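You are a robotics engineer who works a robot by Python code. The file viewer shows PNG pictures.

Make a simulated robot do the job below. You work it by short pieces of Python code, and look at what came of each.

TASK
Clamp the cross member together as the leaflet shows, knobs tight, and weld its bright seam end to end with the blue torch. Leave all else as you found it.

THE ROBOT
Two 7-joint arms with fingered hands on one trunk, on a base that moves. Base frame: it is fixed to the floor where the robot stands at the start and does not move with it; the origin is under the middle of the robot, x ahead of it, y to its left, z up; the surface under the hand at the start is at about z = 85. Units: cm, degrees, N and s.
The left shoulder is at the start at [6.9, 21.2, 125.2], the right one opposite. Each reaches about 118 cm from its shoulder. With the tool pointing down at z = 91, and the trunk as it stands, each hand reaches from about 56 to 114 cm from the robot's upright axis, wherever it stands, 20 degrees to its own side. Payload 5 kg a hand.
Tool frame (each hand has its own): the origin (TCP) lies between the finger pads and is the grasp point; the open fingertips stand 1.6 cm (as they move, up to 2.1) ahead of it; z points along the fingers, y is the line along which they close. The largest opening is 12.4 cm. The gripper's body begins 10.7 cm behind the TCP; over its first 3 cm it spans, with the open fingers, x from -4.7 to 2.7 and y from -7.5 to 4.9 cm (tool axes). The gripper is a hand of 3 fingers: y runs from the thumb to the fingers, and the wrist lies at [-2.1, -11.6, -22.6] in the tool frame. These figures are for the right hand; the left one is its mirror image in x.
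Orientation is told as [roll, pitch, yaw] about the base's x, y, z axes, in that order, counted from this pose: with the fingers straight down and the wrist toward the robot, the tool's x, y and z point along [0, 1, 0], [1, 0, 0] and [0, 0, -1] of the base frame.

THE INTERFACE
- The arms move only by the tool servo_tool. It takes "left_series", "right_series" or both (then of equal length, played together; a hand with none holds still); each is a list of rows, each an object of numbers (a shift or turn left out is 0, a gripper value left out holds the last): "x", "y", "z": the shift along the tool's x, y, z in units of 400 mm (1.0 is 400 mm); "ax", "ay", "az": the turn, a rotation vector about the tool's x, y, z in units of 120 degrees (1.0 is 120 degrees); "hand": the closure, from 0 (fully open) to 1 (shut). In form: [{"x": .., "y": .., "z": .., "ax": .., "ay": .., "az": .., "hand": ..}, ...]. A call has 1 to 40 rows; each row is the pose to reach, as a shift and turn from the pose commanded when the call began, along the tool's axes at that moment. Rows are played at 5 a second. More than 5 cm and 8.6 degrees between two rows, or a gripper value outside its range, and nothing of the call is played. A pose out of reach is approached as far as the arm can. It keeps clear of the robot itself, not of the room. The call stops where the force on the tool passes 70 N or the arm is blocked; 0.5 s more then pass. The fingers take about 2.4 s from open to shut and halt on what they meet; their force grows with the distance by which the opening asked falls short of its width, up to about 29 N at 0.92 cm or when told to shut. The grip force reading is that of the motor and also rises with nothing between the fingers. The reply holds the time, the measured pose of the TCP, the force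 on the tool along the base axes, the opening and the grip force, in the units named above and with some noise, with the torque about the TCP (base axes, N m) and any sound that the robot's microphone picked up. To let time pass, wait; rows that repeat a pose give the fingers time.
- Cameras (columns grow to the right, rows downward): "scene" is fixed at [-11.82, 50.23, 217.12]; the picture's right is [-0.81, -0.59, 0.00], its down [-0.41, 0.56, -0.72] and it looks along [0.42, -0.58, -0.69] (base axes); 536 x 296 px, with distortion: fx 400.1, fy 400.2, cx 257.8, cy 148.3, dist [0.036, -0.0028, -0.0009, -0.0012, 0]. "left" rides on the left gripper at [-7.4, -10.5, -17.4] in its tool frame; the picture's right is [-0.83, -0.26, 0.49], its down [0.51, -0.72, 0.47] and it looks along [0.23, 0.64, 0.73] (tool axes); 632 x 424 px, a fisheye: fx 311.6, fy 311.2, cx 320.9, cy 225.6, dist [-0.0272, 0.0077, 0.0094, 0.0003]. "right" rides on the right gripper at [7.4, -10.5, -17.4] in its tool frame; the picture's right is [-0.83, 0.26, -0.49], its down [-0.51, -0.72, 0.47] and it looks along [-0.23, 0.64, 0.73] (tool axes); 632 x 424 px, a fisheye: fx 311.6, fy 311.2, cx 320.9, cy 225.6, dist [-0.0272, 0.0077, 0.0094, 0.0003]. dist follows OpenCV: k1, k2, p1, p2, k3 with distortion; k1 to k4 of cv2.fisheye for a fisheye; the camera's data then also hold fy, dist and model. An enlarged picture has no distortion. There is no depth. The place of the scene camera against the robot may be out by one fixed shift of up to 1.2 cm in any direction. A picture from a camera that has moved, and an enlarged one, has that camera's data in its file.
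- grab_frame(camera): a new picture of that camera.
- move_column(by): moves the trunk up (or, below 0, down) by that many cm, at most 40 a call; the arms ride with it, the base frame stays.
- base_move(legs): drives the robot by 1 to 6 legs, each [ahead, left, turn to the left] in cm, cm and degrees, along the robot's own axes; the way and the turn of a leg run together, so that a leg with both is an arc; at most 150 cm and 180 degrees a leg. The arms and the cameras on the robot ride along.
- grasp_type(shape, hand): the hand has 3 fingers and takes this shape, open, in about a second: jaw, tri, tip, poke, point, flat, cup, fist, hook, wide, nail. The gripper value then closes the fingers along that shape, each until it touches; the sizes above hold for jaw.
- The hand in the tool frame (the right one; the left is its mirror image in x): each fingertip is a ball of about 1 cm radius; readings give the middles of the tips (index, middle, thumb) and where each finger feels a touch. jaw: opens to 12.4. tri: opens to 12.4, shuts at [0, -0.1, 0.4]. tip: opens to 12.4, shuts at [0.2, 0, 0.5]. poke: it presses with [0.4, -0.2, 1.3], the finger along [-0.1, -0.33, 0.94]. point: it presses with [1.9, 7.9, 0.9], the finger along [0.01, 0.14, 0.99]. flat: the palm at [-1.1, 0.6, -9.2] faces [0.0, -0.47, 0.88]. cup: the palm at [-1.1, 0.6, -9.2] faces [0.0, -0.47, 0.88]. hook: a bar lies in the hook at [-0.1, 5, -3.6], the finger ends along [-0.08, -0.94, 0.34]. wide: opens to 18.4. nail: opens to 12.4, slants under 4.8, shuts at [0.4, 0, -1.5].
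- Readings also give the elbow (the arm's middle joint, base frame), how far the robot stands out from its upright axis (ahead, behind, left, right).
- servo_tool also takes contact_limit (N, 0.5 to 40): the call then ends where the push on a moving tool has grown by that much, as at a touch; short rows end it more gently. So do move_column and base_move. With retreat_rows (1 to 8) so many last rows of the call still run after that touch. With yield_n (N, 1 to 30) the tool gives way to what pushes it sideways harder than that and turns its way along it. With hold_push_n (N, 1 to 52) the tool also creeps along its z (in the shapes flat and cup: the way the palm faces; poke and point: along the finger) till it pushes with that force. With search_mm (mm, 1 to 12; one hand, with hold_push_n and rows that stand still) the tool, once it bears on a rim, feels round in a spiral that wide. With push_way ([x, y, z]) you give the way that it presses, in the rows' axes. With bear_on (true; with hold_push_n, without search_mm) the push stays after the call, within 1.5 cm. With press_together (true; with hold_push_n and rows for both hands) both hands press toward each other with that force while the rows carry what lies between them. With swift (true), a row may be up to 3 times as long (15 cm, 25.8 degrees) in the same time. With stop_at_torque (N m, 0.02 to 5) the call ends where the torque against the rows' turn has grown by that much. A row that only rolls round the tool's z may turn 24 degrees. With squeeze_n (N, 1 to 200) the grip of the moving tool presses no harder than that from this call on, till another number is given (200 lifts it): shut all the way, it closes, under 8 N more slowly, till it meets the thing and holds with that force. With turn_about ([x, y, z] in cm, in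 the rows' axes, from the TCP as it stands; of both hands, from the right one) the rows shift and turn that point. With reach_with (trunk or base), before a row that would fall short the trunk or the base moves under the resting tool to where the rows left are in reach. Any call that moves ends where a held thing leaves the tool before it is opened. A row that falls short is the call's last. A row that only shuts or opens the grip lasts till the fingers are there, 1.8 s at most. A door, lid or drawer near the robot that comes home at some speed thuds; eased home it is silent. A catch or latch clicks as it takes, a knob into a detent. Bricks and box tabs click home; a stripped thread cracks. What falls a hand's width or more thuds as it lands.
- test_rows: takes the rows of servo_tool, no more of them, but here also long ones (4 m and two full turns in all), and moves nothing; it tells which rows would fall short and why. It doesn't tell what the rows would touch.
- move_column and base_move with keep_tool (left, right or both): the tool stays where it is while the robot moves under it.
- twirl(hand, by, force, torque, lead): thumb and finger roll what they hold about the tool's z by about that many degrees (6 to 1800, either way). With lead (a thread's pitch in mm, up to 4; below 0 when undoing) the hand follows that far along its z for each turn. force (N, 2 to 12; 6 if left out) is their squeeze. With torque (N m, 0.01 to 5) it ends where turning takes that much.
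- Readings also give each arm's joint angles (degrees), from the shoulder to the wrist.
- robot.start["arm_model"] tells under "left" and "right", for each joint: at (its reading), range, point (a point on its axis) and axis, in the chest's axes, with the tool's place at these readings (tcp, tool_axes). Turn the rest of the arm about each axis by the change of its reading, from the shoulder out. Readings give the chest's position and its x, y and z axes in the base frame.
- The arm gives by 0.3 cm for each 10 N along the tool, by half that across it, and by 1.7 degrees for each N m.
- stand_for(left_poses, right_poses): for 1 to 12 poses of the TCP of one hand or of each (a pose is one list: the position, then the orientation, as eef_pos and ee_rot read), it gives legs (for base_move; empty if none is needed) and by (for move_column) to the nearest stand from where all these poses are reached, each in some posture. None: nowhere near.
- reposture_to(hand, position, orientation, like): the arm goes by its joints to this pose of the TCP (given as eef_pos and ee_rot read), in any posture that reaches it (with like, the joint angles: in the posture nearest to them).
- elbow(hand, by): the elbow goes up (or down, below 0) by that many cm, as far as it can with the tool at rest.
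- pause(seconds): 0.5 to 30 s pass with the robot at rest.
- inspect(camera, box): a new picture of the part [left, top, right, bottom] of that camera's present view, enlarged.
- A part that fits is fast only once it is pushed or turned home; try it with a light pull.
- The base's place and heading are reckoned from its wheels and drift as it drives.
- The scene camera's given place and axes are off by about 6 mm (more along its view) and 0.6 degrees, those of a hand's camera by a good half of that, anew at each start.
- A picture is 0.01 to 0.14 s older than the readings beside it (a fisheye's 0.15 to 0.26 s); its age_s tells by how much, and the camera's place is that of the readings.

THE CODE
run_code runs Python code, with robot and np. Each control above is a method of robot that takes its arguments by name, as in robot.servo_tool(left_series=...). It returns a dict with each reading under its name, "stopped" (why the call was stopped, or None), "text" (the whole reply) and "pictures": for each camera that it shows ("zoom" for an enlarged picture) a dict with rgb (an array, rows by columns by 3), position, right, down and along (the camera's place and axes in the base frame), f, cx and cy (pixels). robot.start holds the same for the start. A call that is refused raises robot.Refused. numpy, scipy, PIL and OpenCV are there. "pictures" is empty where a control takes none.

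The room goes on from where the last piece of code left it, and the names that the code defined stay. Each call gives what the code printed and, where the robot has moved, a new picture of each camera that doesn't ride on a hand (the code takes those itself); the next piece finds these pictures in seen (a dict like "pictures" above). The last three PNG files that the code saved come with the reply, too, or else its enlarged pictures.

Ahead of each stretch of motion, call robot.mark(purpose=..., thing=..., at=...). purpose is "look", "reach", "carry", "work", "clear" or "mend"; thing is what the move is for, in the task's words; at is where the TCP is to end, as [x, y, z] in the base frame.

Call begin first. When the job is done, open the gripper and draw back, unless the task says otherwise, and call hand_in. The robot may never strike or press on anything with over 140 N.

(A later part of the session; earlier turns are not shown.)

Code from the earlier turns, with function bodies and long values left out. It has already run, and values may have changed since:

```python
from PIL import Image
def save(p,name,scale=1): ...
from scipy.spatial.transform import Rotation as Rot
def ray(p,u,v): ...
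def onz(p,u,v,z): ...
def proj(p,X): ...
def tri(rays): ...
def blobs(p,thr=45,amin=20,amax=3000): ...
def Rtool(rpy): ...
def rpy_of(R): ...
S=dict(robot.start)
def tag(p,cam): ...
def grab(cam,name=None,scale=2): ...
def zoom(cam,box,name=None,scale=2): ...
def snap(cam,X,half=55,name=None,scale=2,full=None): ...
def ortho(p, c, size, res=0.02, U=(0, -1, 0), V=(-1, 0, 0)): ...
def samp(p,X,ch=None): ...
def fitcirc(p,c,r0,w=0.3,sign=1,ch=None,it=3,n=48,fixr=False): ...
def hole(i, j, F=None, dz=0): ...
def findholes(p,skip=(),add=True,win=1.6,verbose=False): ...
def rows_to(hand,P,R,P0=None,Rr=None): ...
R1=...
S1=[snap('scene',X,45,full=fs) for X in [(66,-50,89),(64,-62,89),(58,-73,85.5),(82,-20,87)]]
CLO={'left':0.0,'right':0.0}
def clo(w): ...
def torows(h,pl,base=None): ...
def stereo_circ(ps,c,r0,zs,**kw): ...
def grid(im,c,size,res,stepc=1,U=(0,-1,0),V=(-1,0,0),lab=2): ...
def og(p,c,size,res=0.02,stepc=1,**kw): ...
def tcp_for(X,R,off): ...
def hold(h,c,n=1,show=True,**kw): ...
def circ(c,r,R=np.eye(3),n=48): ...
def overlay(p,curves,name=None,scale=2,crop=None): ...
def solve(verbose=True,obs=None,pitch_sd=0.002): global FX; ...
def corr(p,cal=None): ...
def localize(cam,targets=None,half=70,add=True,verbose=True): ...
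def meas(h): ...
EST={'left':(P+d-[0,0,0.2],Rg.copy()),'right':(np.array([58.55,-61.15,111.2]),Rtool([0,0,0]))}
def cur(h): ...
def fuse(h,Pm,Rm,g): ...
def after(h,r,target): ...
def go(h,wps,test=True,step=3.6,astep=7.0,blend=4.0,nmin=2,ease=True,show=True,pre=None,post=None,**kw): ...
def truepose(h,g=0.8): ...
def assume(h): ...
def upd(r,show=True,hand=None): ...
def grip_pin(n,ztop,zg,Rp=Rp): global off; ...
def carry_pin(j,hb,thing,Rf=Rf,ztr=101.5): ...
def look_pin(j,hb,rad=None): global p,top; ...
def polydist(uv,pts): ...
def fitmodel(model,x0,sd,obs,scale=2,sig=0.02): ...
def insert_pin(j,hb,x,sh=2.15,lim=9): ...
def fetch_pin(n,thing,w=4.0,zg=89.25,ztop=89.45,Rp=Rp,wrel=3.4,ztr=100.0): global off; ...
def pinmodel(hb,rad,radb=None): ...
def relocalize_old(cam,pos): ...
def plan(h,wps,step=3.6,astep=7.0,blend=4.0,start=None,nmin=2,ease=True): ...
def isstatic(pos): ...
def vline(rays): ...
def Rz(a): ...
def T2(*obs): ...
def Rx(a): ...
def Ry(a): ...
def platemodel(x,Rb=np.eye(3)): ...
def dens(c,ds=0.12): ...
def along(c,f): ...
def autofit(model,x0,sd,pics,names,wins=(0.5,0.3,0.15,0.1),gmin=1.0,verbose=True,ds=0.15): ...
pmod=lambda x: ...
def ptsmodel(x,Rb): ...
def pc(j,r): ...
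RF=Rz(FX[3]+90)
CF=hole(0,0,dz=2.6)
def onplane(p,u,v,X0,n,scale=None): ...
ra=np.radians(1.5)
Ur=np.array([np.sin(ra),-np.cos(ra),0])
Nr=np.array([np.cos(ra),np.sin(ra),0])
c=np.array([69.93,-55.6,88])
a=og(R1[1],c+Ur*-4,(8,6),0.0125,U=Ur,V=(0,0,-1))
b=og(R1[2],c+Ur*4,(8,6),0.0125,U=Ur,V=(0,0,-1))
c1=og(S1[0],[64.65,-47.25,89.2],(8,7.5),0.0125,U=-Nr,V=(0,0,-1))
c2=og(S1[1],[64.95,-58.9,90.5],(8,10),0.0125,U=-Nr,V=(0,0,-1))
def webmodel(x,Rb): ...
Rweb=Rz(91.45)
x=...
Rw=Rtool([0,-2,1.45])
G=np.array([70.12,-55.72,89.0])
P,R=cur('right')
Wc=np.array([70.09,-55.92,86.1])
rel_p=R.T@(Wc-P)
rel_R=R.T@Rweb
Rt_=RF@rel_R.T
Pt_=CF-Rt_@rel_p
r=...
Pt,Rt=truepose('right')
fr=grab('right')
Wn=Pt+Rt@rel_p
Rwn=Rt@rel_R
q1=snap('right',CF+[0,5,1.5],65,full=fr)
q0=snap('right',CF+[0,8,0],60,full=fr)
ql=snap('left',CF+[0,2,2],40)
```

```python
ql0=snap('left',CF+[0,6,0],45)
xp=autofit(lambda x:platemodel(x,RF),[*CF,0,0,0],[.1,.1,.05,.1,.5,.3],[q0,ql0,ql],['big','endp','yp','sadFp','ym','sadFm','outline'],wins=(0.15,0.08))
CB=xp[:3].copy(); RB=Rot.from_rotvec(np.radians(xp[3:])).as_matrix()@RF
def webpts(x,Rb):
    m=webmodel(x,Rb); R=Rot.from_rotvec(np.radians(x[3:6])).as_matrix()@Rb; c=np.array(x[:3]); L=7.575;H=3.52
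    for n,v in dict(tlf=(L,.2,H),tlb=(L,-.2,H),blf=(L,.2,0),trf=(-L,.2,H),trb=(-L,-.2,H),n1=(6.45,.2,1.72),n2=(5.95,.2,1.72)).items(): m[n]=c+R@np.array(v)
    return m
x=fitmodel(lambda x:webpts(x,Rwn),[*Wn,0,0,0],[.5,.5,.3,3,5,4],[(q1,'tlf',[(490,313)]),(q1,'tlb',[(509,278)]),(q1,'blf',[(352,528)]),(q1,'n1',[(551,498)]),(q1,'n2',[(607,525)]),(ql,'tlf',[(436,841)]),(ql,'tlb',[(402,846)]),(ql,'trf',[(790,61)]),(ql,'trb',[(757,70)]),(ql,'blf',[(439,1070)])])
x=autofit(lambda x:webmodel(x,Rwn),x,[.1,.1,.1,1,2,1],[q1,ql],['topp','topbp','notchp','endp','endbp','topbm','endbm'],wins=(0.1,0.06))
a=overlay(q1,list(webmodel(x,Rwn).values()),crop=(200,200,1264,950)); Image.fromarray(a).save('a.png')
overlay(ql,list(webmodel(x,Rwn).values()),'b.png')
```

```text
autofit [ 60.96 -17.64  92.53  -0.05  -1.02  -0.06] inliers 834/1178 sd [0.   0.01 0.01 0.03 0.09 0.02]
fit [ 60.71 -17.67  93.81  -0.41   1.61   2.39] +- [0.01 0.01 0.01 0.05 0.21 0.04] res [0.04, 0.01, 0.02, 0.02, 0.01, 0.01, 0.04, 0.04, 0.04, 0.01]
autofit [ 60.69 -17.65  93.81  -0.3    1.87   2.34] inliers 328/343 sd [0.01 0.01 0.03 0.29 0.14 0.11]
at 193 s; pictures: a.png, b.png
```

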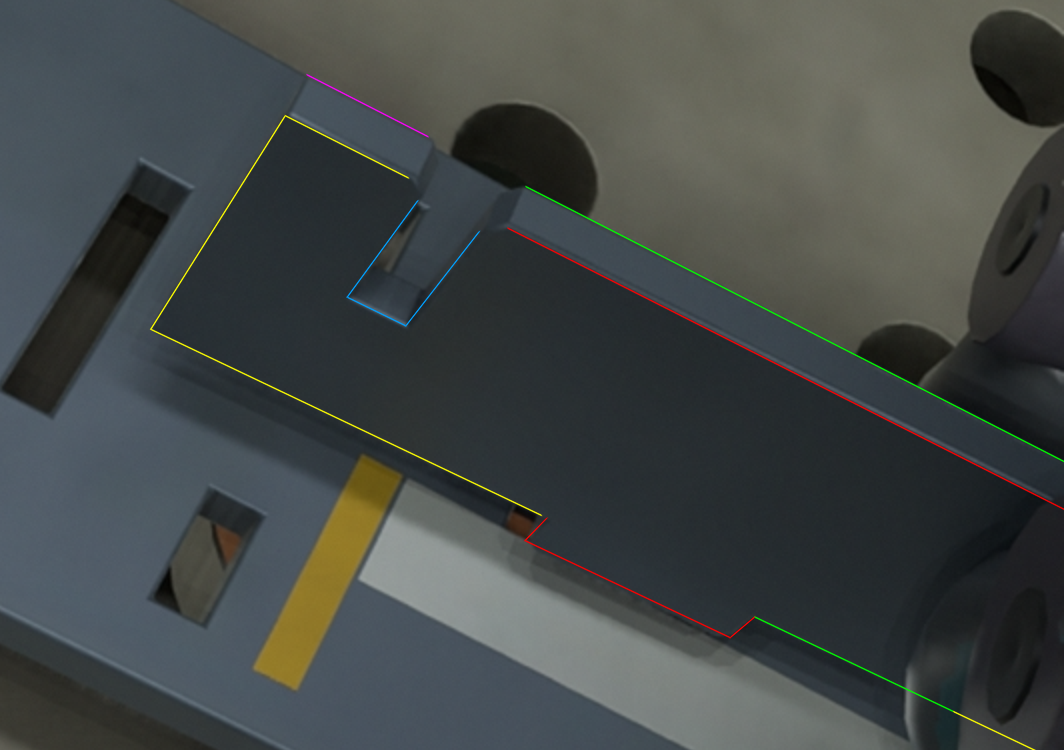

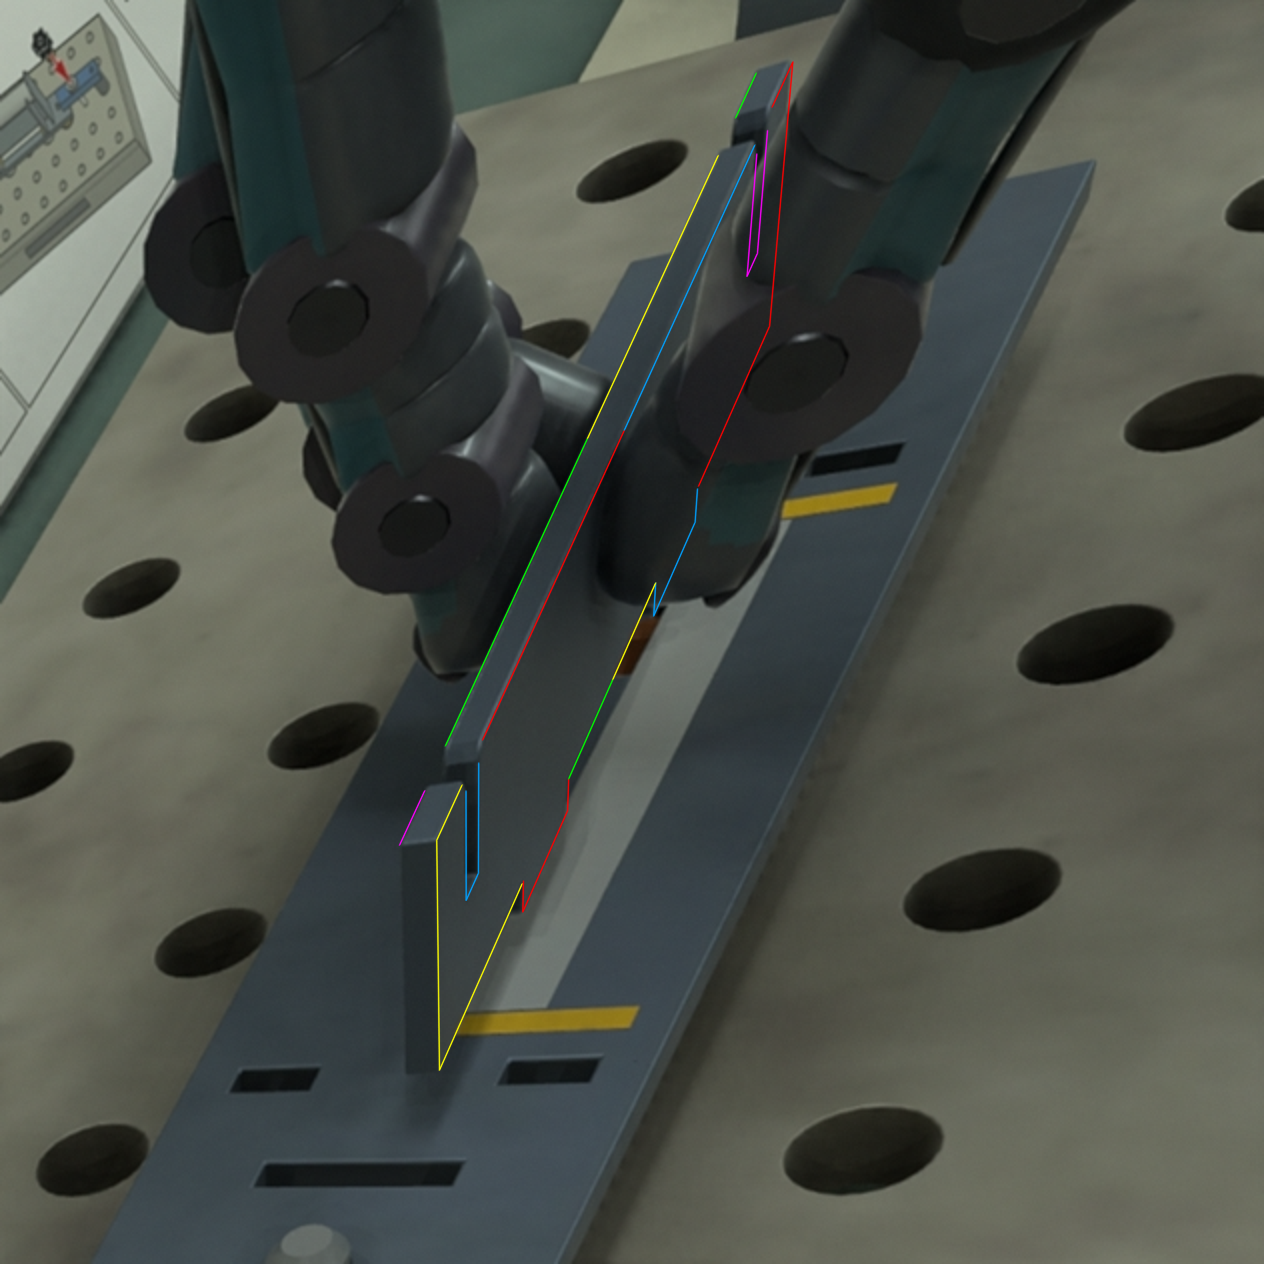

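```python
CB=np.array([60.95,-17.65,92.51]); RB=Rz(-0.04)@RF
def insert(h,Cn,Rn,Ct,Rtg,pre,lim=6,over=0.25,step=0.35,tp=None):
    Pt,Rt=tp or truepose(h); D=Rtg@Rn.T; Pf=Ct+D@(Pt-Cn); EST[h]=(Pt,Rt)
    print('shift',Ct-Cn,'turn',np.degrees(Rot.from_matrix(D).as_rotvec()))
    pl=plan(h,[(Pf+[0,0,pre],D@Rt)],step=1.0,astep=2.5,ease=1)
    pl+=plan(h,[(Pf-[0,0,over],D@Rt)],step=step,ease=False,start=(Pf+[0,0,pre],D@Rt))
    r=upd(robot.servo_tool(**{h+'_series':torows(h,pl)},contact_limit=lim),hand=h); after(h,r,pl[-1][:2])
    print('short by',meas(h)[0]-Pf); return r,Pf,D@Rt
Rwn2=Rot.from_rotvec(np.radians(x[3:])).as_matrix()@Rwn
r,Pf,Rf_=insert('right',x[:3],Rwn2,CB,RB,0.8)
ql=snap('left',CF+[0,2,2],40); overlay(ql,list(webmodel([*CB,0,0,0],RB).values()),'b.png')
```

```text
shift [ 0.26 -0.   -1.3 ] turn [ 0.43 -1.65 -2.42]
right pos [61.12, -17.48, 95.98] rot [0.4, -3.8, -0.8] F [0.6, 0.7, 0.2] T [0.0, -0.03, -0.02] w 0.0 gf 15.1 elb [17.87, -45.61, 98.62] | t 195.2
   > right_touch: [[0.68, 0.02, 0.53], [-1.58, 0.13, 0.42], [-0.04, -0.33, 0.37]]
   > stopped in row 6 (right hand): the force on the tool changed by as much as was asked; the commanded pose now lies on the row's line, as far along as the tool got
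short by [ 0.23 -0.    0.73]
at 195 s; pictures: scene, b.png
```

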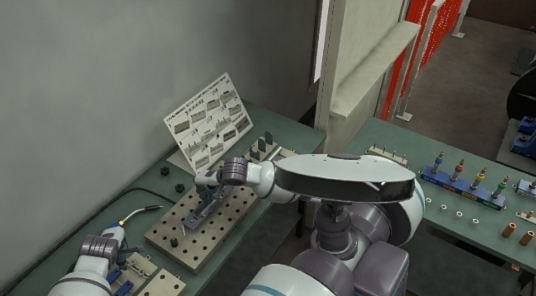

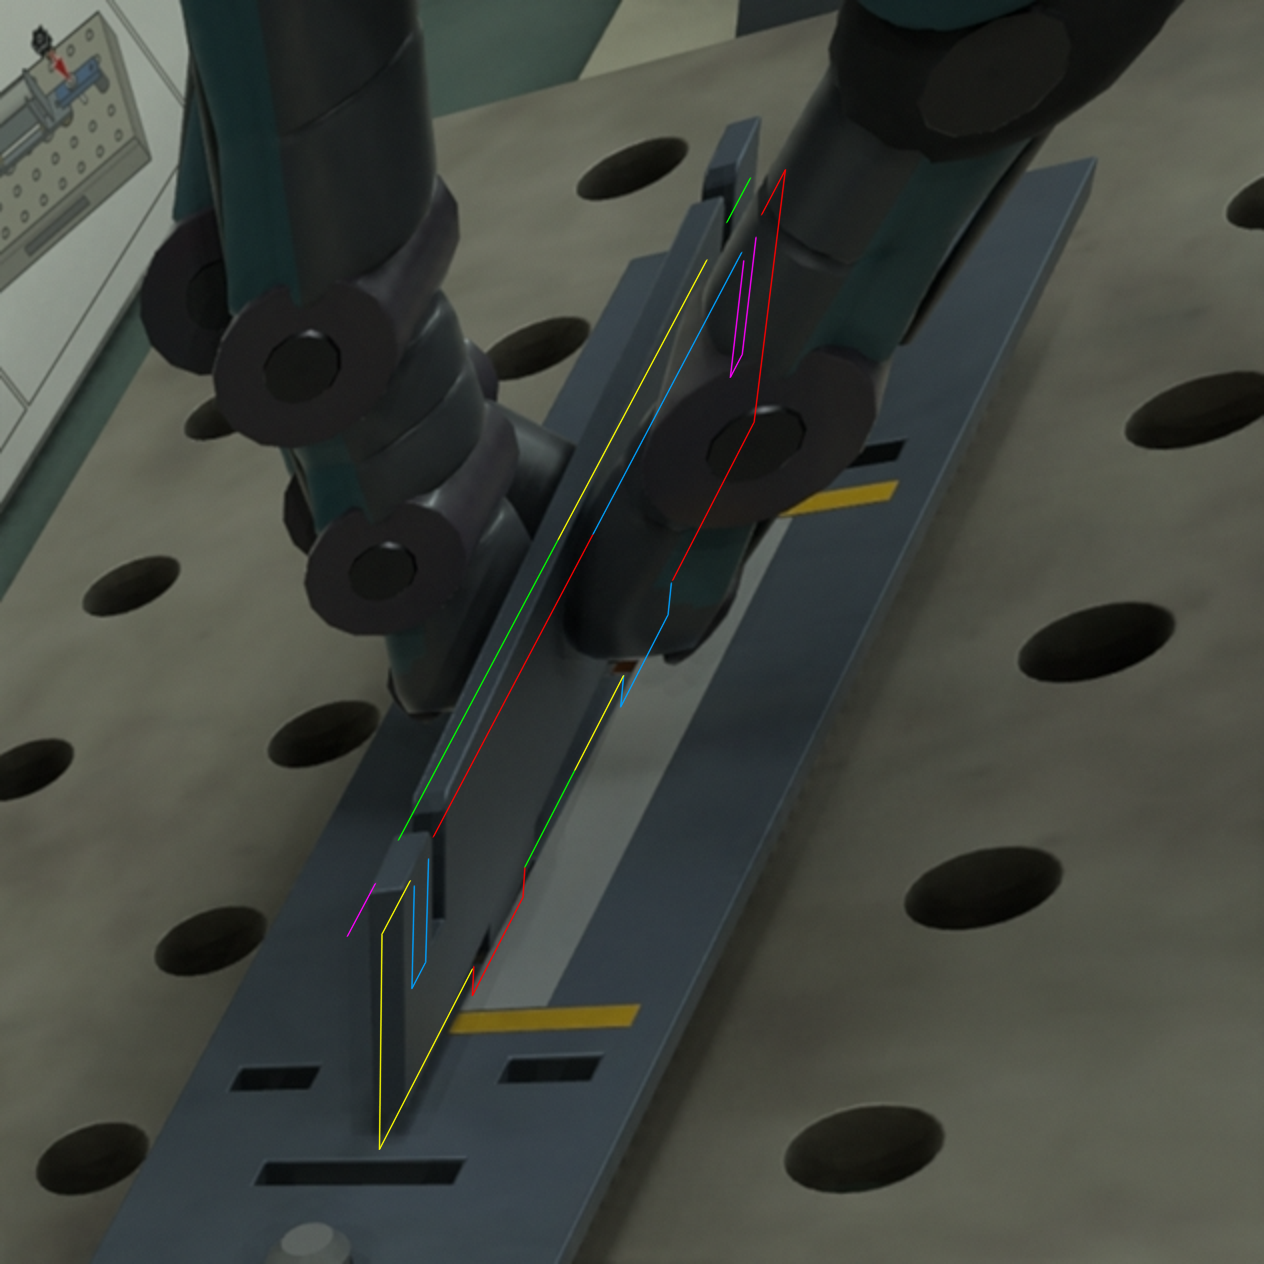

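```python
def look_web():
    global q1,ql
    localize('right',add=False); localize('left',add=False)
    q1=snap('right',CF+[0,5,1.5],65); ql=snap('left',CF+[0,2,2],40)
look_web()
WN=['topp','topbp','notchp','endp','endbp','topbm','endbm']
x=fitmodel(lambda x:webpts(x,RB),[*(CB+[0,0,0.6]),0,0,0],[.3,.05,.3,3,5,4],[(ql,'tlf',[(403,888)]),(ql,'tlb',[(369,893)]),(ql,'trf',[(760,117)]),(ql,'trb',[(726,124)]),(ql,'blf',[(405,1133)])])
x=autofit(lambda x:webmodel(x,RB),x,[.1,.1,.1,1,2,1],[q1,ql],WN,wins=(0.15,0.1,0.06))
print(x[:3]-CB, truepose('right')[0]-Pf, rpy_of(truepose('right')[1]), rpy_of(Rf_))
overlay(q1,list(webmodel(x,RB).values()),'a.png')
```

```text
localized right 15 holes; dev [ 0.08 -0.01 -0.02 -0.13  0.08  0.06] err 0.003
localized left 36 holes; dev [ 0.1   0.05  0.05 -0.04  0.03  0.02] err 0.003
fit [ 60.99 -17.33  93.32  -0.57   0.3    2.38] +- [0.02 0.05 0.03 0.07 0.26 0.05] res [0.12, 0.1, 0.03, 0.05, 0.29]
autofit [ 60.99 -17.29  93.13   0.71   1.66   2.66] inliers 263/326 sd [0.02 0.02 0.04 0.34 0.19 0.13]
[0.04 0.36 0.62] [0.25 0.09 0.77] [ 0.48 -3.93 -0.86] [ 0.22 -3.93 -0.99]
at 195 s; pictures: a.png
```

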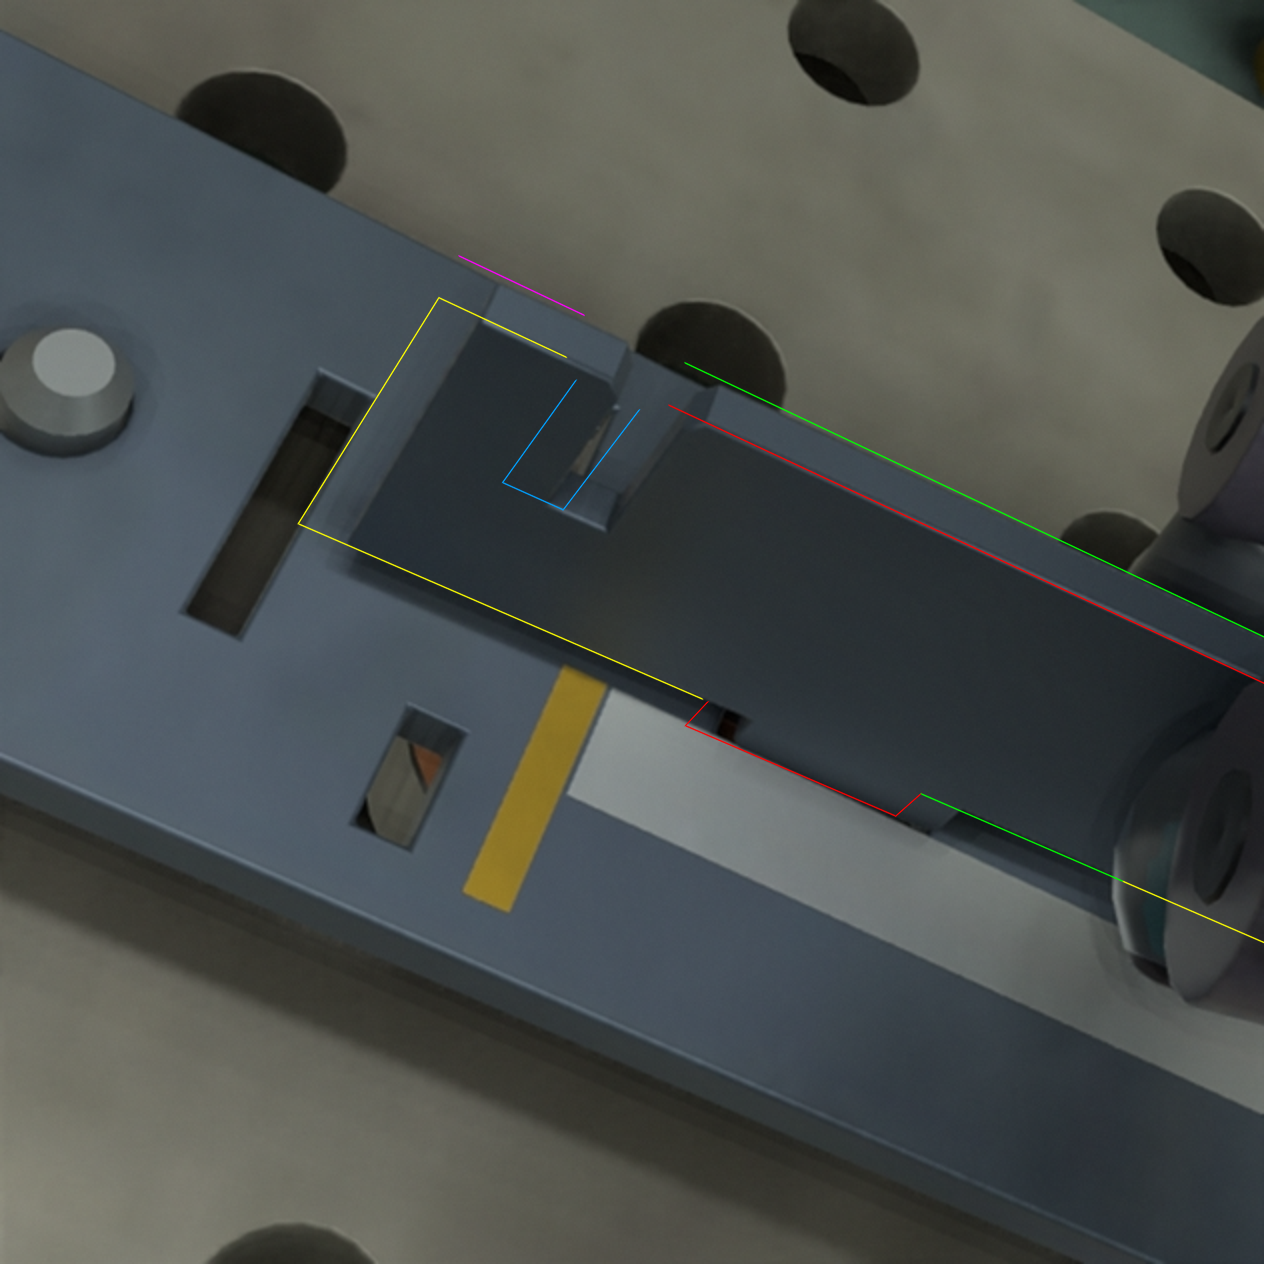

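```python
x=fitmodel(lambda x:webpts(x,RB),[*(CB+[0,0,0.65]),0,0,0],[.3,.3,.1,1,3,4],[(q1,'tlf',[(482,321)]),(q1,'tlb',[(500,286)]),(q1,'blf',[(350,541)]),(q1,'n1',[(550,505)]),(q1,'n2',[(607,530)]),(q1,'topp',[(800,470),(1100,607)]),(q1,'topbp',[(780,412),(1100,557)])])
x=autofit(lambda x:webmodel(x,RB),x,[.1,.1,.1,1,2,1],[q1,ql],WN,wins=(0.15,0.1,0.06))
print(x[:3]-CB, S['right_fingertips'])
overlay(ql,list(webmodel(x,RB).values()),'a.png')
```

```text
fit [ 61.09 -17.71  93.17  -0.45   0.4    2.46] +- [0.06 0.02 0.09 0.35 0.45 0.36] res [0.03, 0.02, 0.01, 0.01, 0.01, 0.0, 0.01]
autofit [ 61.06 -17.7   93.11  -0.66   1.15   2.07] inliers 331/347 sd [0.01 0.01 0.03 0.28 0.13 0.11]
[ 0.11 -0.05  0.6 ] [[0.73, 0.66, 0.53], [-1.51, 1.05, 0.5], [-0.17, -1.08, 0.39]]
at 195 s; pictures: a.png
```

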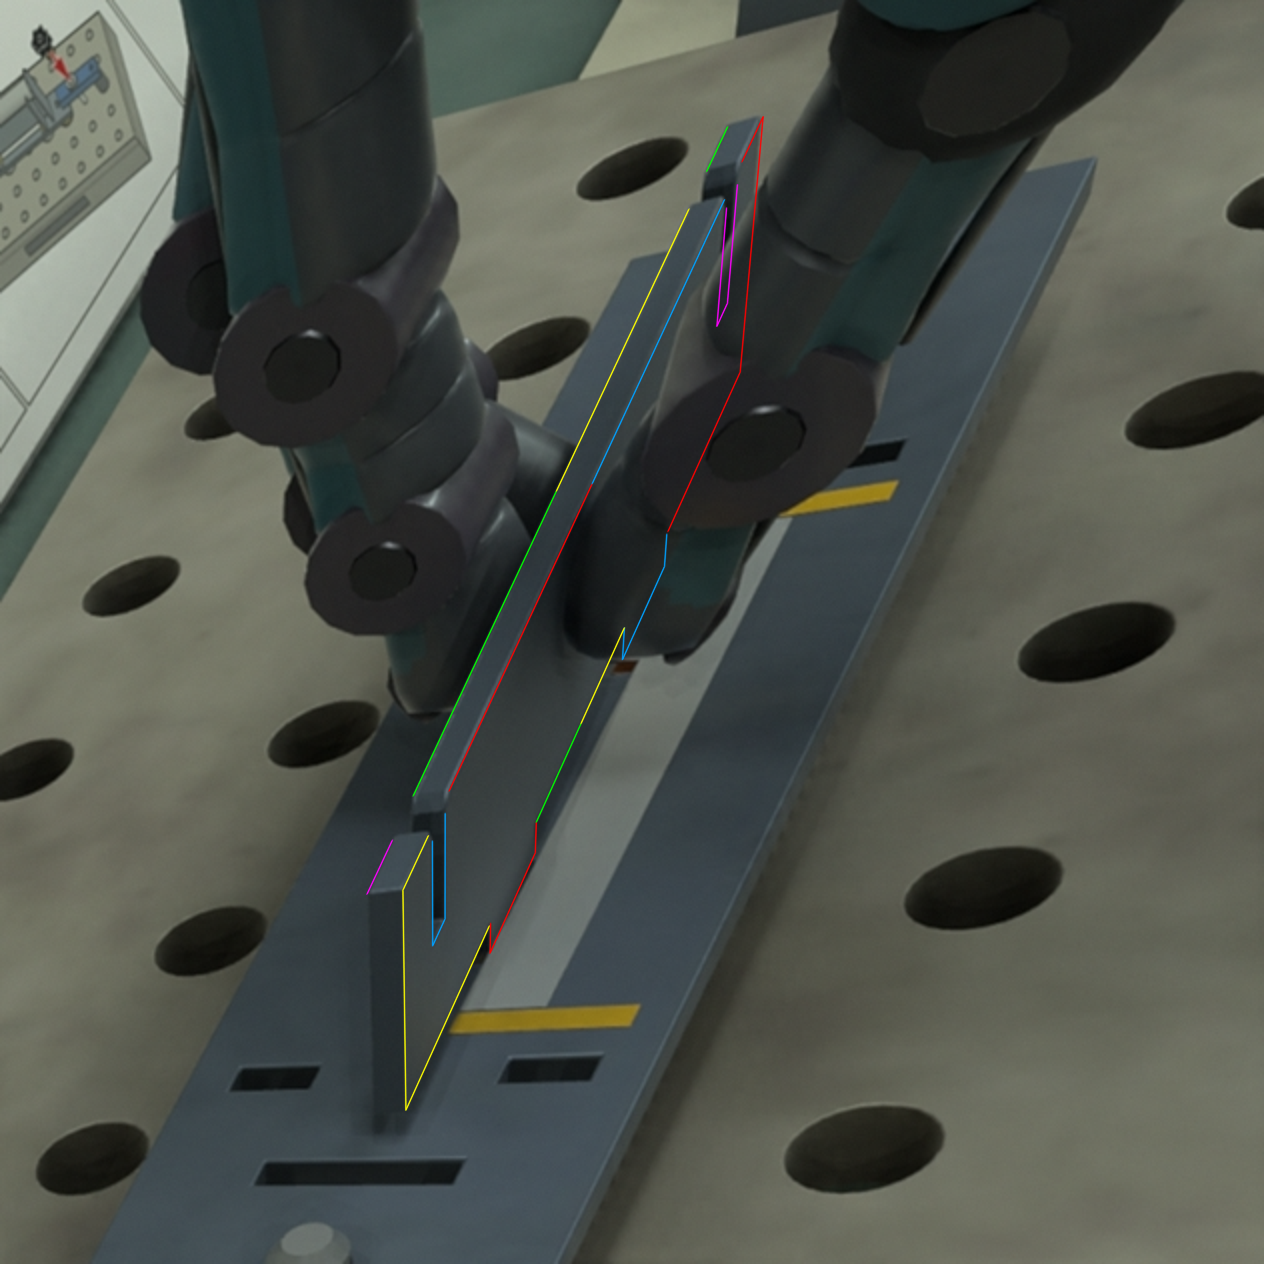

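```python
def RV(v): return Rot.from_rotvec(np.radians(v)).as_matrix()
Pt,Rt=truepose('right'); EST['right']=(Pt,Rt); D=RV(-x[3:]); Pf=CB+D@(Pt-x[:3])
robot.mark(purpose='carry',thing='web',at=Pf.tolist())
r=go('right',[(Pf+[0,0,0.75],D@Rt)],step=0.3,astep=1.2); print(S['right_fingertips'])
look_web()
x=autofit(lambda x:webmodel(x,RB),[*(CB+[0,0,0.75]),0,0,0],[.15,.1,.1,1,2,2],[q1,ql],WN,wins=(0.2,0.15,0.1,0.06))
print(x[:3]-CB); overlay(ql,list(webmodel(x,RB).values()),'a.png')
```

```text
right pos [61.05, -17.5, 96.11] rot [0.8, -4.8, -3.0] F [0.3, 0.3, -2.3] T [-0.02, 0.01, -0.01] w 0.0 gf 14.9 elb [17.17, -45.34, 98.3] | t 196.4
   > right_touch: [[0.78, -0.04, 0.5], [-1.6, 0.15, 0.53], [0.0, -0.3, 0.42]]
[[0.73, 0.66, 0.53], [-1.58, 1.03, 0.5], [-0.02, -1.13, 0.43]]
localized right 15 holes; dev [ 0.03 -0.06  0.01 -0.1   0.03 -0.09] err 0.003
localized left 35 holes; dev [ 0.1   0.    0.03 -0.06  0.03  0.01] err 0.004
autofit [ 60.94 -17.68  93.2   -0.12  -0.76  -0.6 ] inliers 333/346 sd [0.02 0.01 0.03 0.3  0.13 0.13]
[-0.01 -0.03  0.69]
at 196 s; pictures: scene, a.png
```

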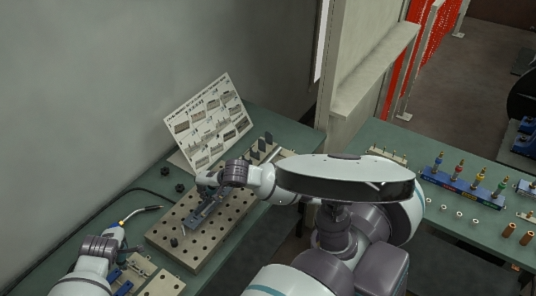

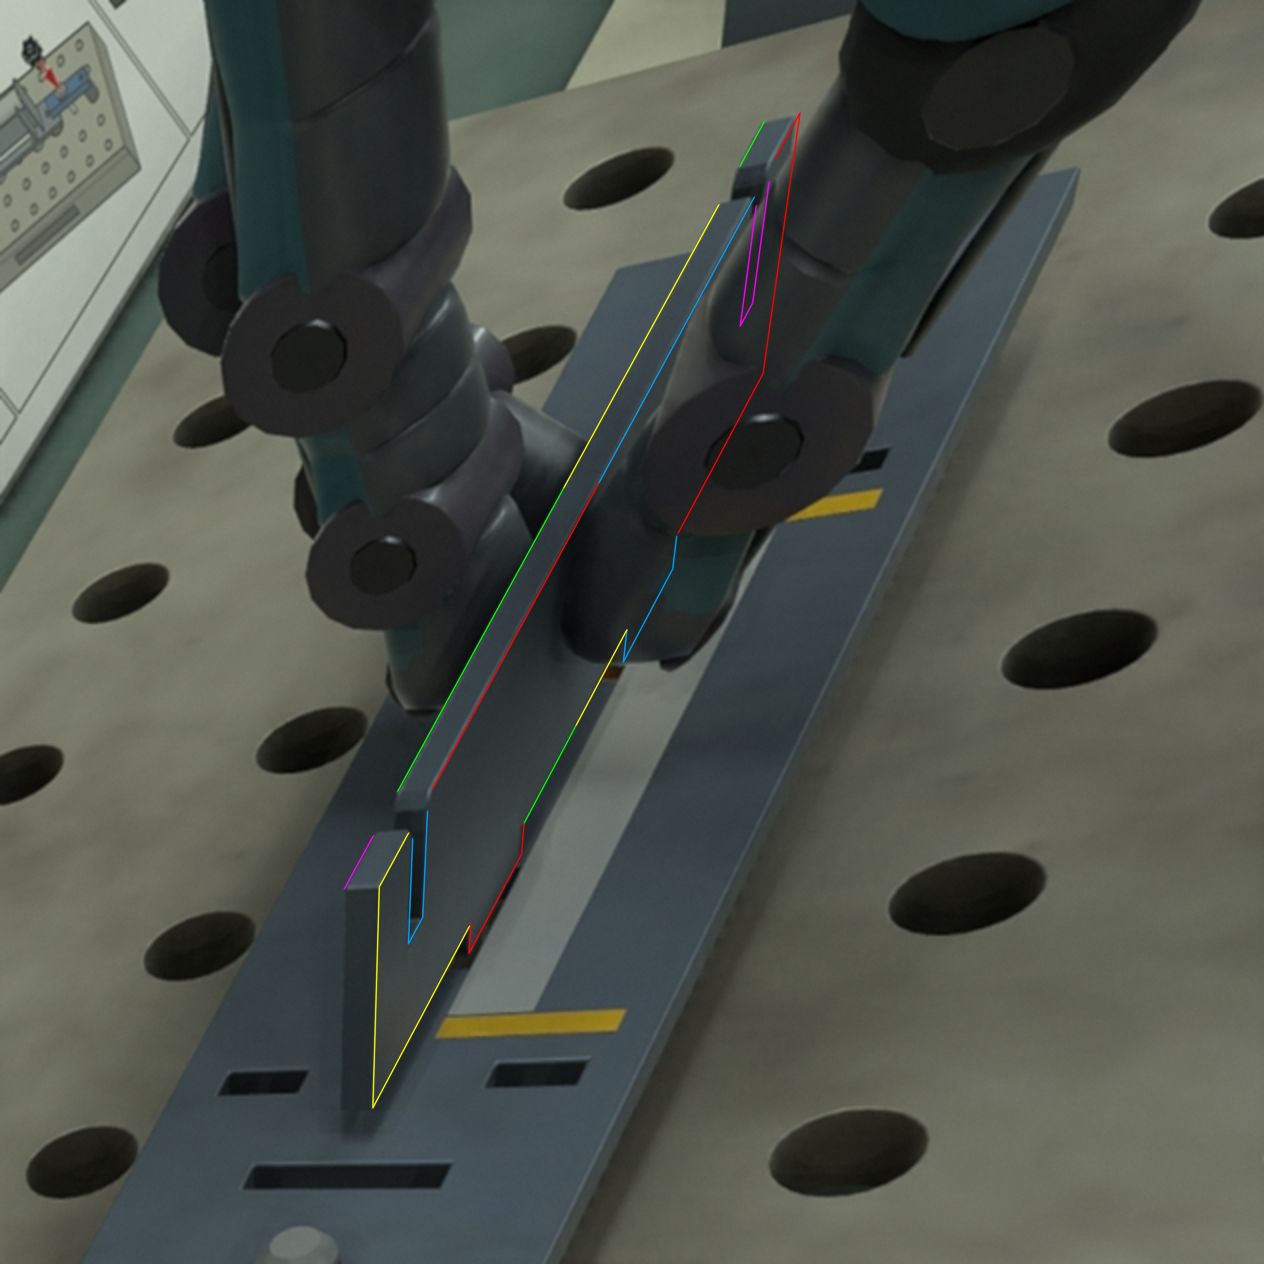

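```python
r,Pf,Rf_=insert('right',x[:3],RV([0,0,-0.4])@RB,CB,RB,0.62,lim=7)
look_web()
x=autofit(lambda x:webmodel(x,RB),[*(CB+[0,0,max(0,meas('right')[0][2]-Pf[2])]),0,0,0],[.15,.1,.2,1,2,2],[q1,ql],WN,wins=(0.2,0.15,0.1,0.06))
print(x[:3]-CB); overlay(ql,list(webmodel([*CB,0,0,0],RB).values()),'a.png')
```

```text
shift [ 0.01  0.03 -0.69] turn [0.  0.  0.4]
right pos [60.9, -17.49, 95.47] rot [0.8, -4.9, -3.0] F [1.4, 0.8, 3.7] T [0.01, -0.03, 0.04] w 0.0 gf 14.8 elb [17.27, -45.41, 98.21] | t 197.9
   > right_touch: [[0.7, 0.02, 0.52], [-1.54, 0.21, 0.55], [-0.03, -0.28, 0.39]]
short by [-0.14 -0.08  0.04]
localized right 15 holes; dev [ 0.07 -0.06 -0.03 -0.07  0.07  0.02] err 0.003
localized left 35 holes; dev [ 0.09  0.   -0.   -0.08  0.06  0.01] err 0.004
autofit [ 60.92 -17.64  92.58   0.04  -0.17  -0.31] inliers 308/343 sd [0.02 0.02 0.04 0.31 0.16 0.14]
[-0.03  0.01  0.07]
at 198 s; pictures: scene, a.png
```

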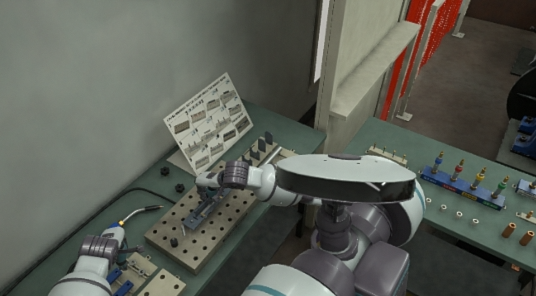

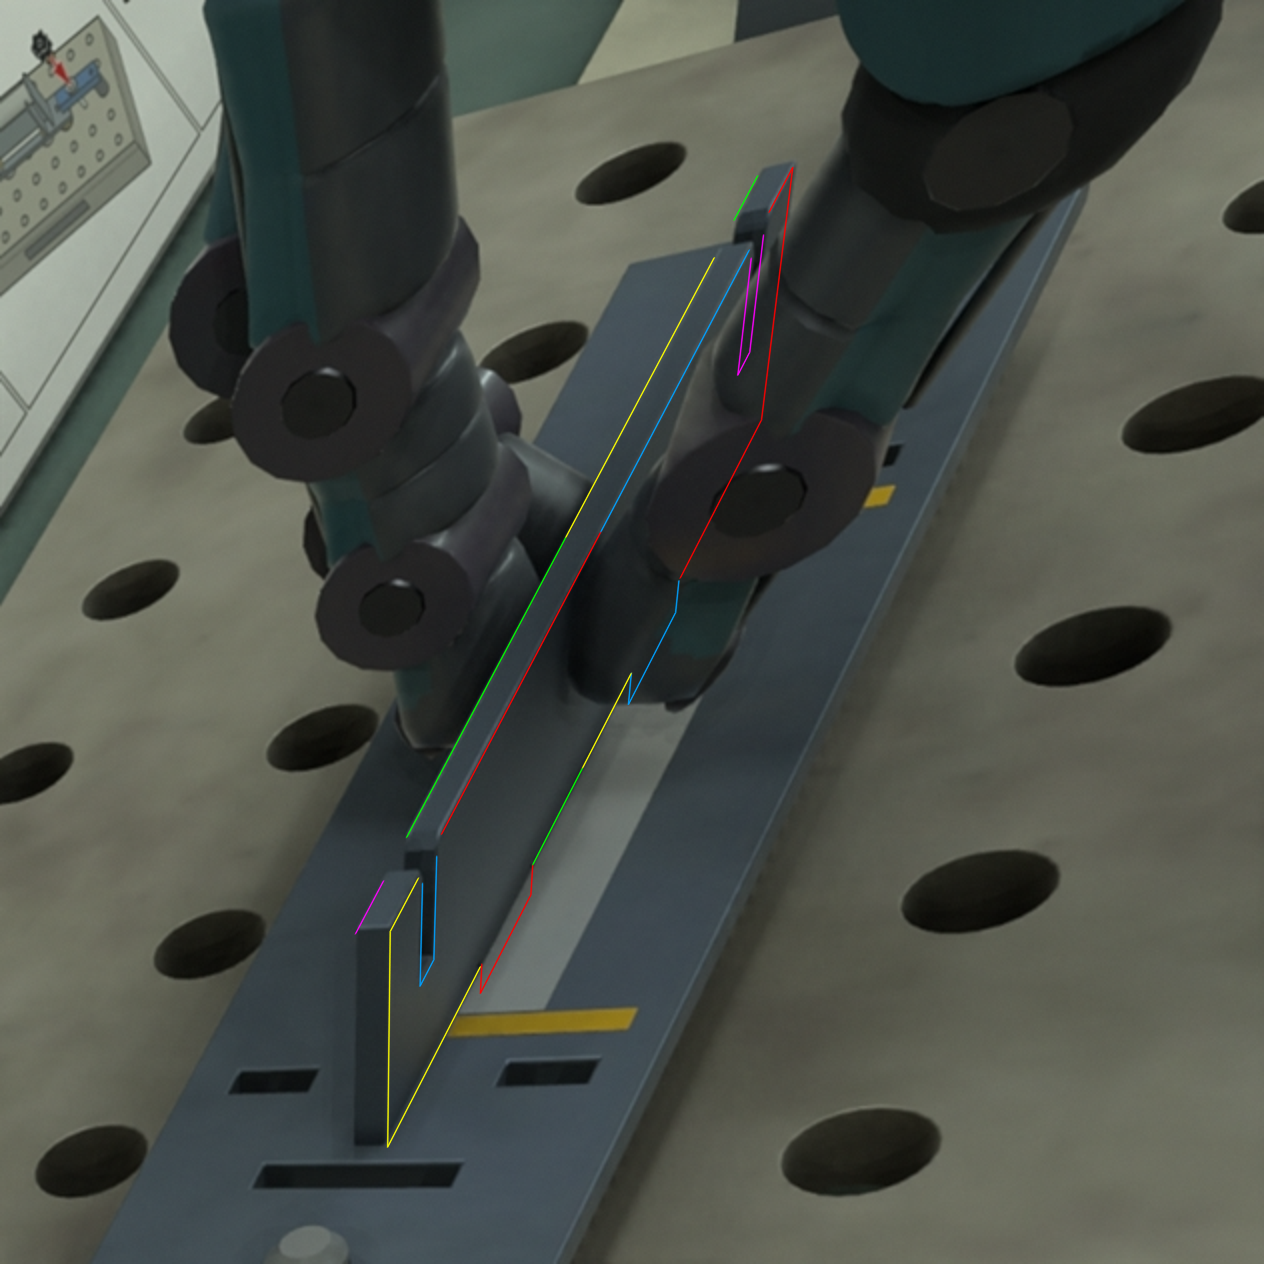

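```python
import inspect as _i
a=grab('scene','a.png',2.5); b=grab('right','b.png'); c=grab('left','c.png')
print(cur('right'),CLO, S['right_gripper_width'])
```

```text
(array([ 61.04, -17.41,  95.18]), array([[ 0.04,  1.  ,  0.09],
       [ 1.  , -0.04,  0.01],
       [ 0.01,  0.09, -1.  ]])) {'left': 0.685483870967742, 'right': 1.0} 0.0
at 198 s; pictures: a.png, b.png, c.png
```

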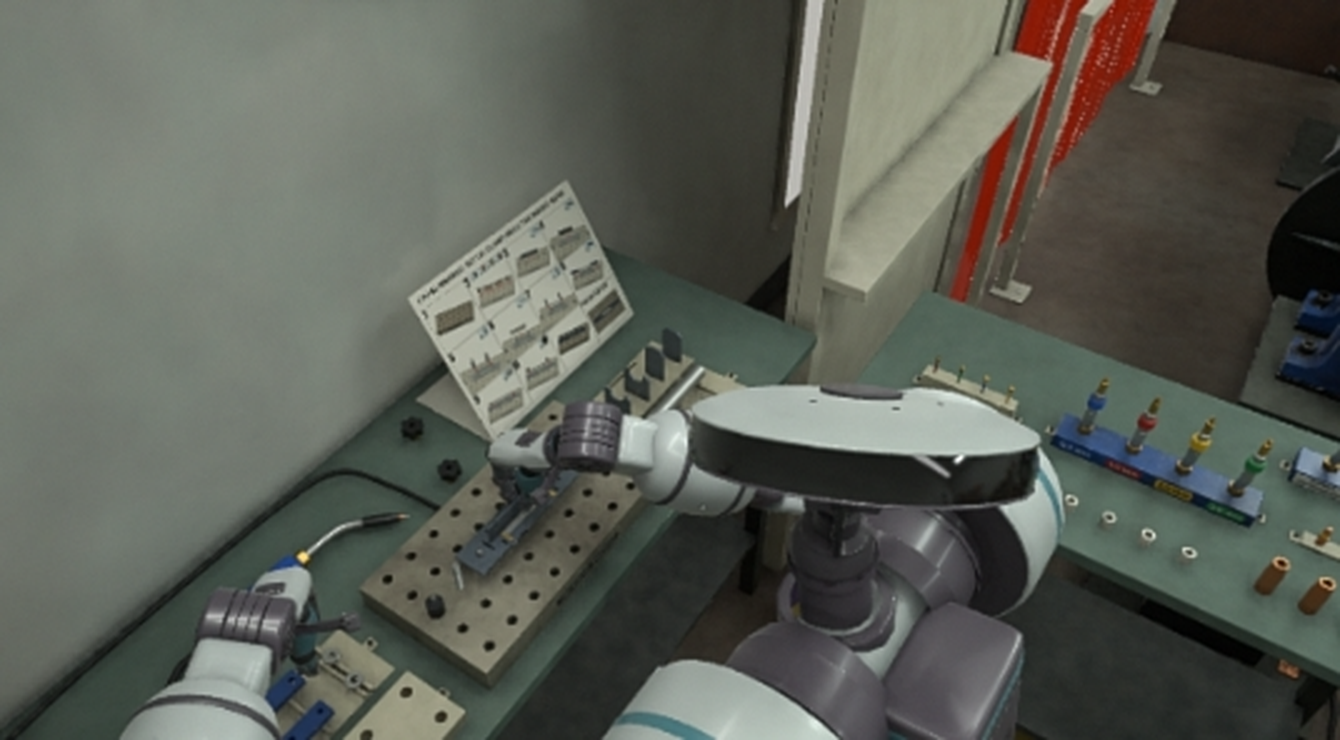

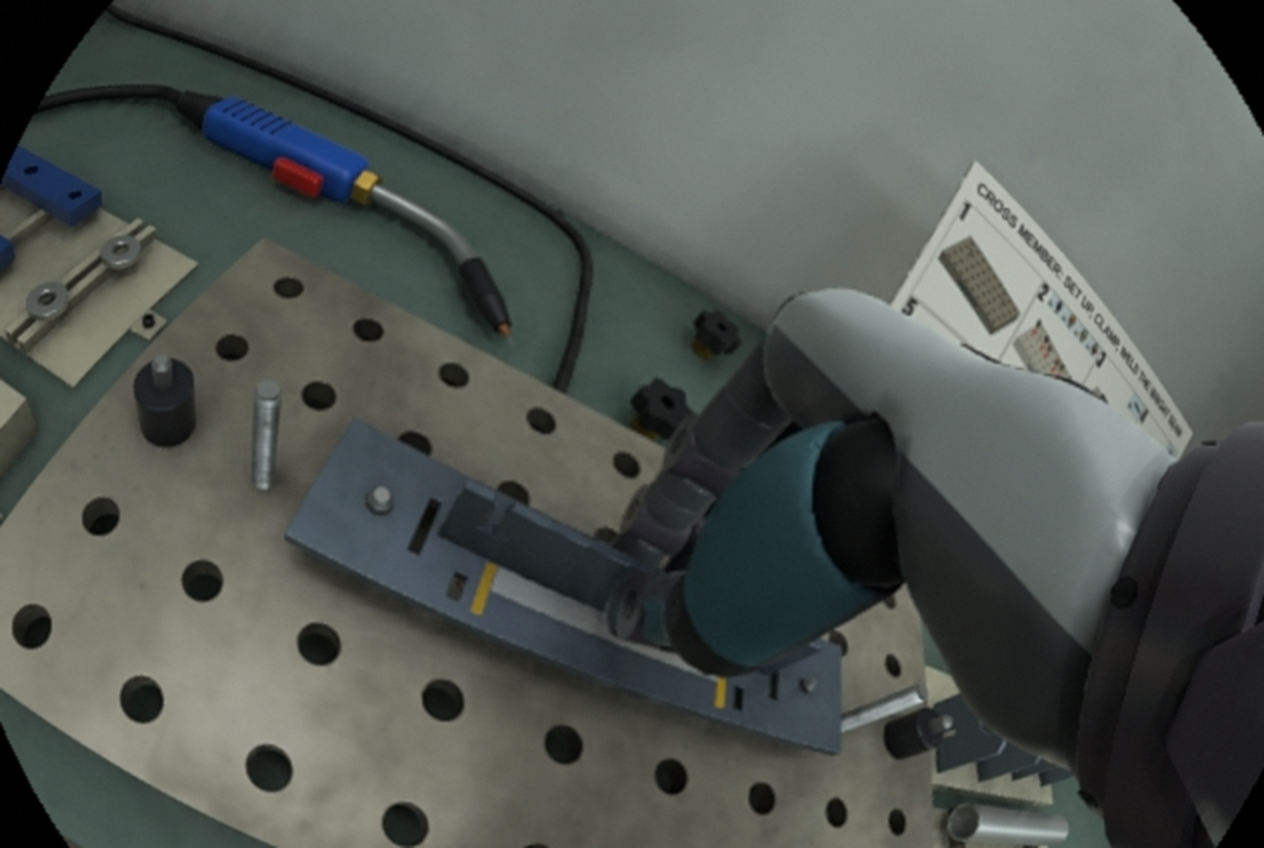

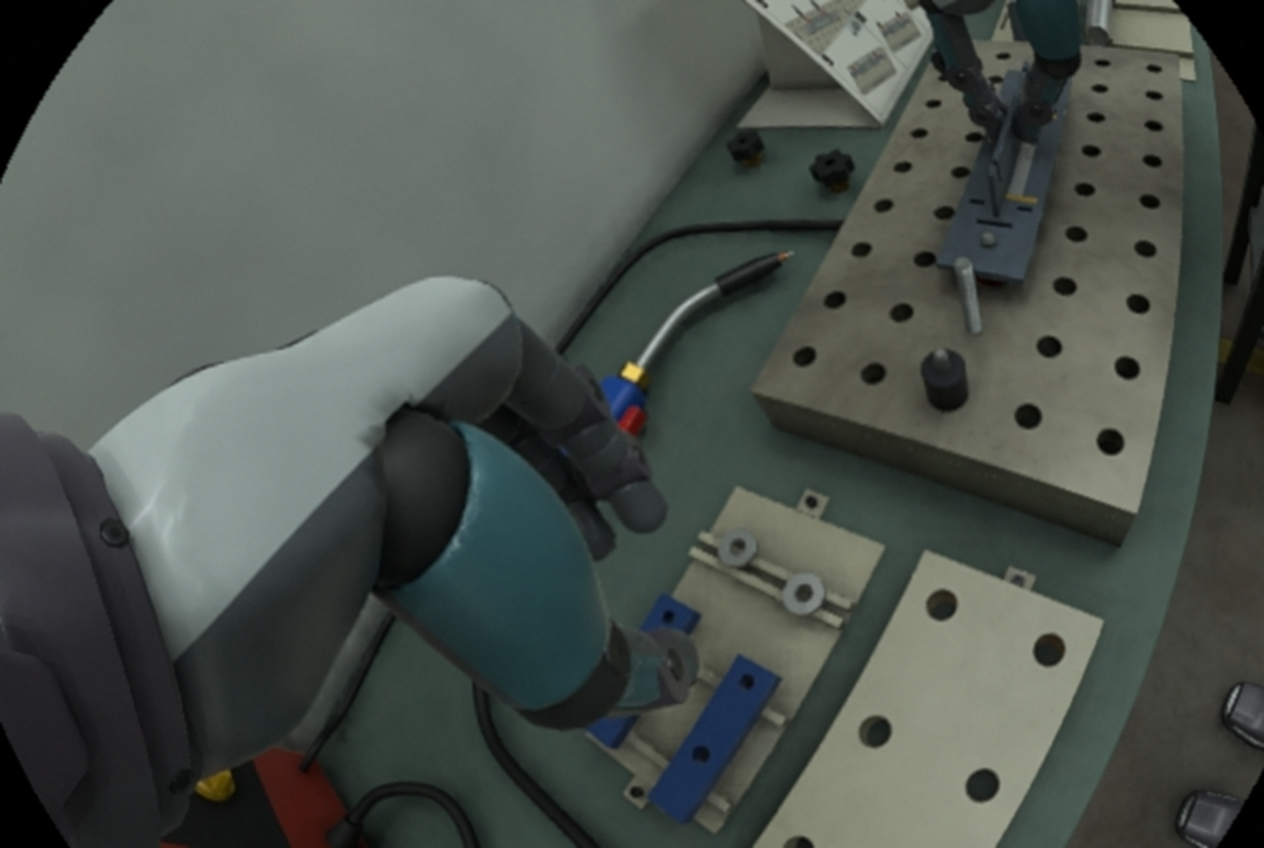

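```python
P,R=cur('right')
robot.mark(purpose='clear',thing='web',at=[61,-17.5,99.5])
Pm,_=meas('right')
r=go('right',[(np.r_[P[:2],99.6],R,clo(3.6))],pre=[clo(2.6)]*3,step=2.2,ease=False)
robot.mark(purpose='reach',thing='first saddle',at=[64.63,-47.47,90.9])
r=go('right',[([63,-33,100],[0,0,1.5],clo(9)),([64.63,-47.47,96.0],[0,0,1.5],clo(11))])
r=upd(robot.grasp_type(shape='tip',hand='right'),hand='right'); CLO['right']=0.0
print(r['text'])
b=grab('right','a.png'); c=snap('left',CB+[0,0,1.5],50,'b.png')
```

```text
right pos [61.02, -17.59, 99.66] rot [0.8, -5.1, -2.7] F [0.5, 0.4, -0.6] T [-0.02, 0.0, 0.03] w 3.38 gf 0.1 elb [19.2, -45.23, 99.08] | t 201.6
right pos [64.46, -47.49, 95.88] rot [0.0, 0.1, 1.4] F [0.2, 0.3, -0.6] T [0.04, -0.03, -0.04] w 11.03 gf 0.1 elb [10.68, -58.26, 107.48] | t 204.7
right pos [64.51, -47.45, 95.88] rot [0.0, 0.1, 1.4] F [0.6, 0.0, -1.2] T [0.0, -0.02, 0.03] w 11.18 gf 0.0 elb [10.68, -58.26, 107.48] | t 205.6
clock: 205.6
left_eef_pos: [62.84, 20.1, 103.1]
left_ee_rot: [0.1, -0.1, -35.2]
left_wrist_force: [0.9, 1.0, 0.7]
left_ft_torque: [0.0, -0.02, 0.01]
left_gripper_width: 3.97
left_grasp_force: 0.0
left_shape: jaw
left_fingertips: [[-0.8, 2.98, 0.52], [1.6, 2.91, 0.55], [-0.07, -2.97, 0.33]]
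left_joint angles: [85.3, 62.9, -85.5, 117.0, 64.6, -50.5, 25.2]
left_elbow: [25.67, 62.27, 130.2]
right_eef_pos: [64.51, -47.45, 95.88]
right_ee_rot: [0.0, 0.1, 1.4]
right_wrist_force: [0.6, 0.0, -1.2]
right_ft_torque: [0.0, -0.02, 0.03]
right_gripper_width: 11.18
right_grasp_force: 0.0
right_shape: tip
right_fingertips: [[0.1, 7.08, 0.32], [-1.24, -0.4, -5.35], [0.0, -7.14, 0.2]]
right_joint angles: [21.2, 51.2, -3.8, 105.7, 45.6, -71.2, 13.9]
right_elbow: [10.68, -58.26, 107.48]
trunk travel left (down, up): [-54.7, 1.6]
robot x, y, heading: [-0.26, 0.08, 0.0]
stands out: [72.8, 26.0, 70.3, 67.4]
chest position: [-0.18, -0.04, 136.81]
chest axes: [[0.9828, 0.0, -0.1845], [0.0, 1.0, 0.0], [0.1845, 0.0, 0.9828]]
at 206 s; pictures: scene, a.png, b.png
```

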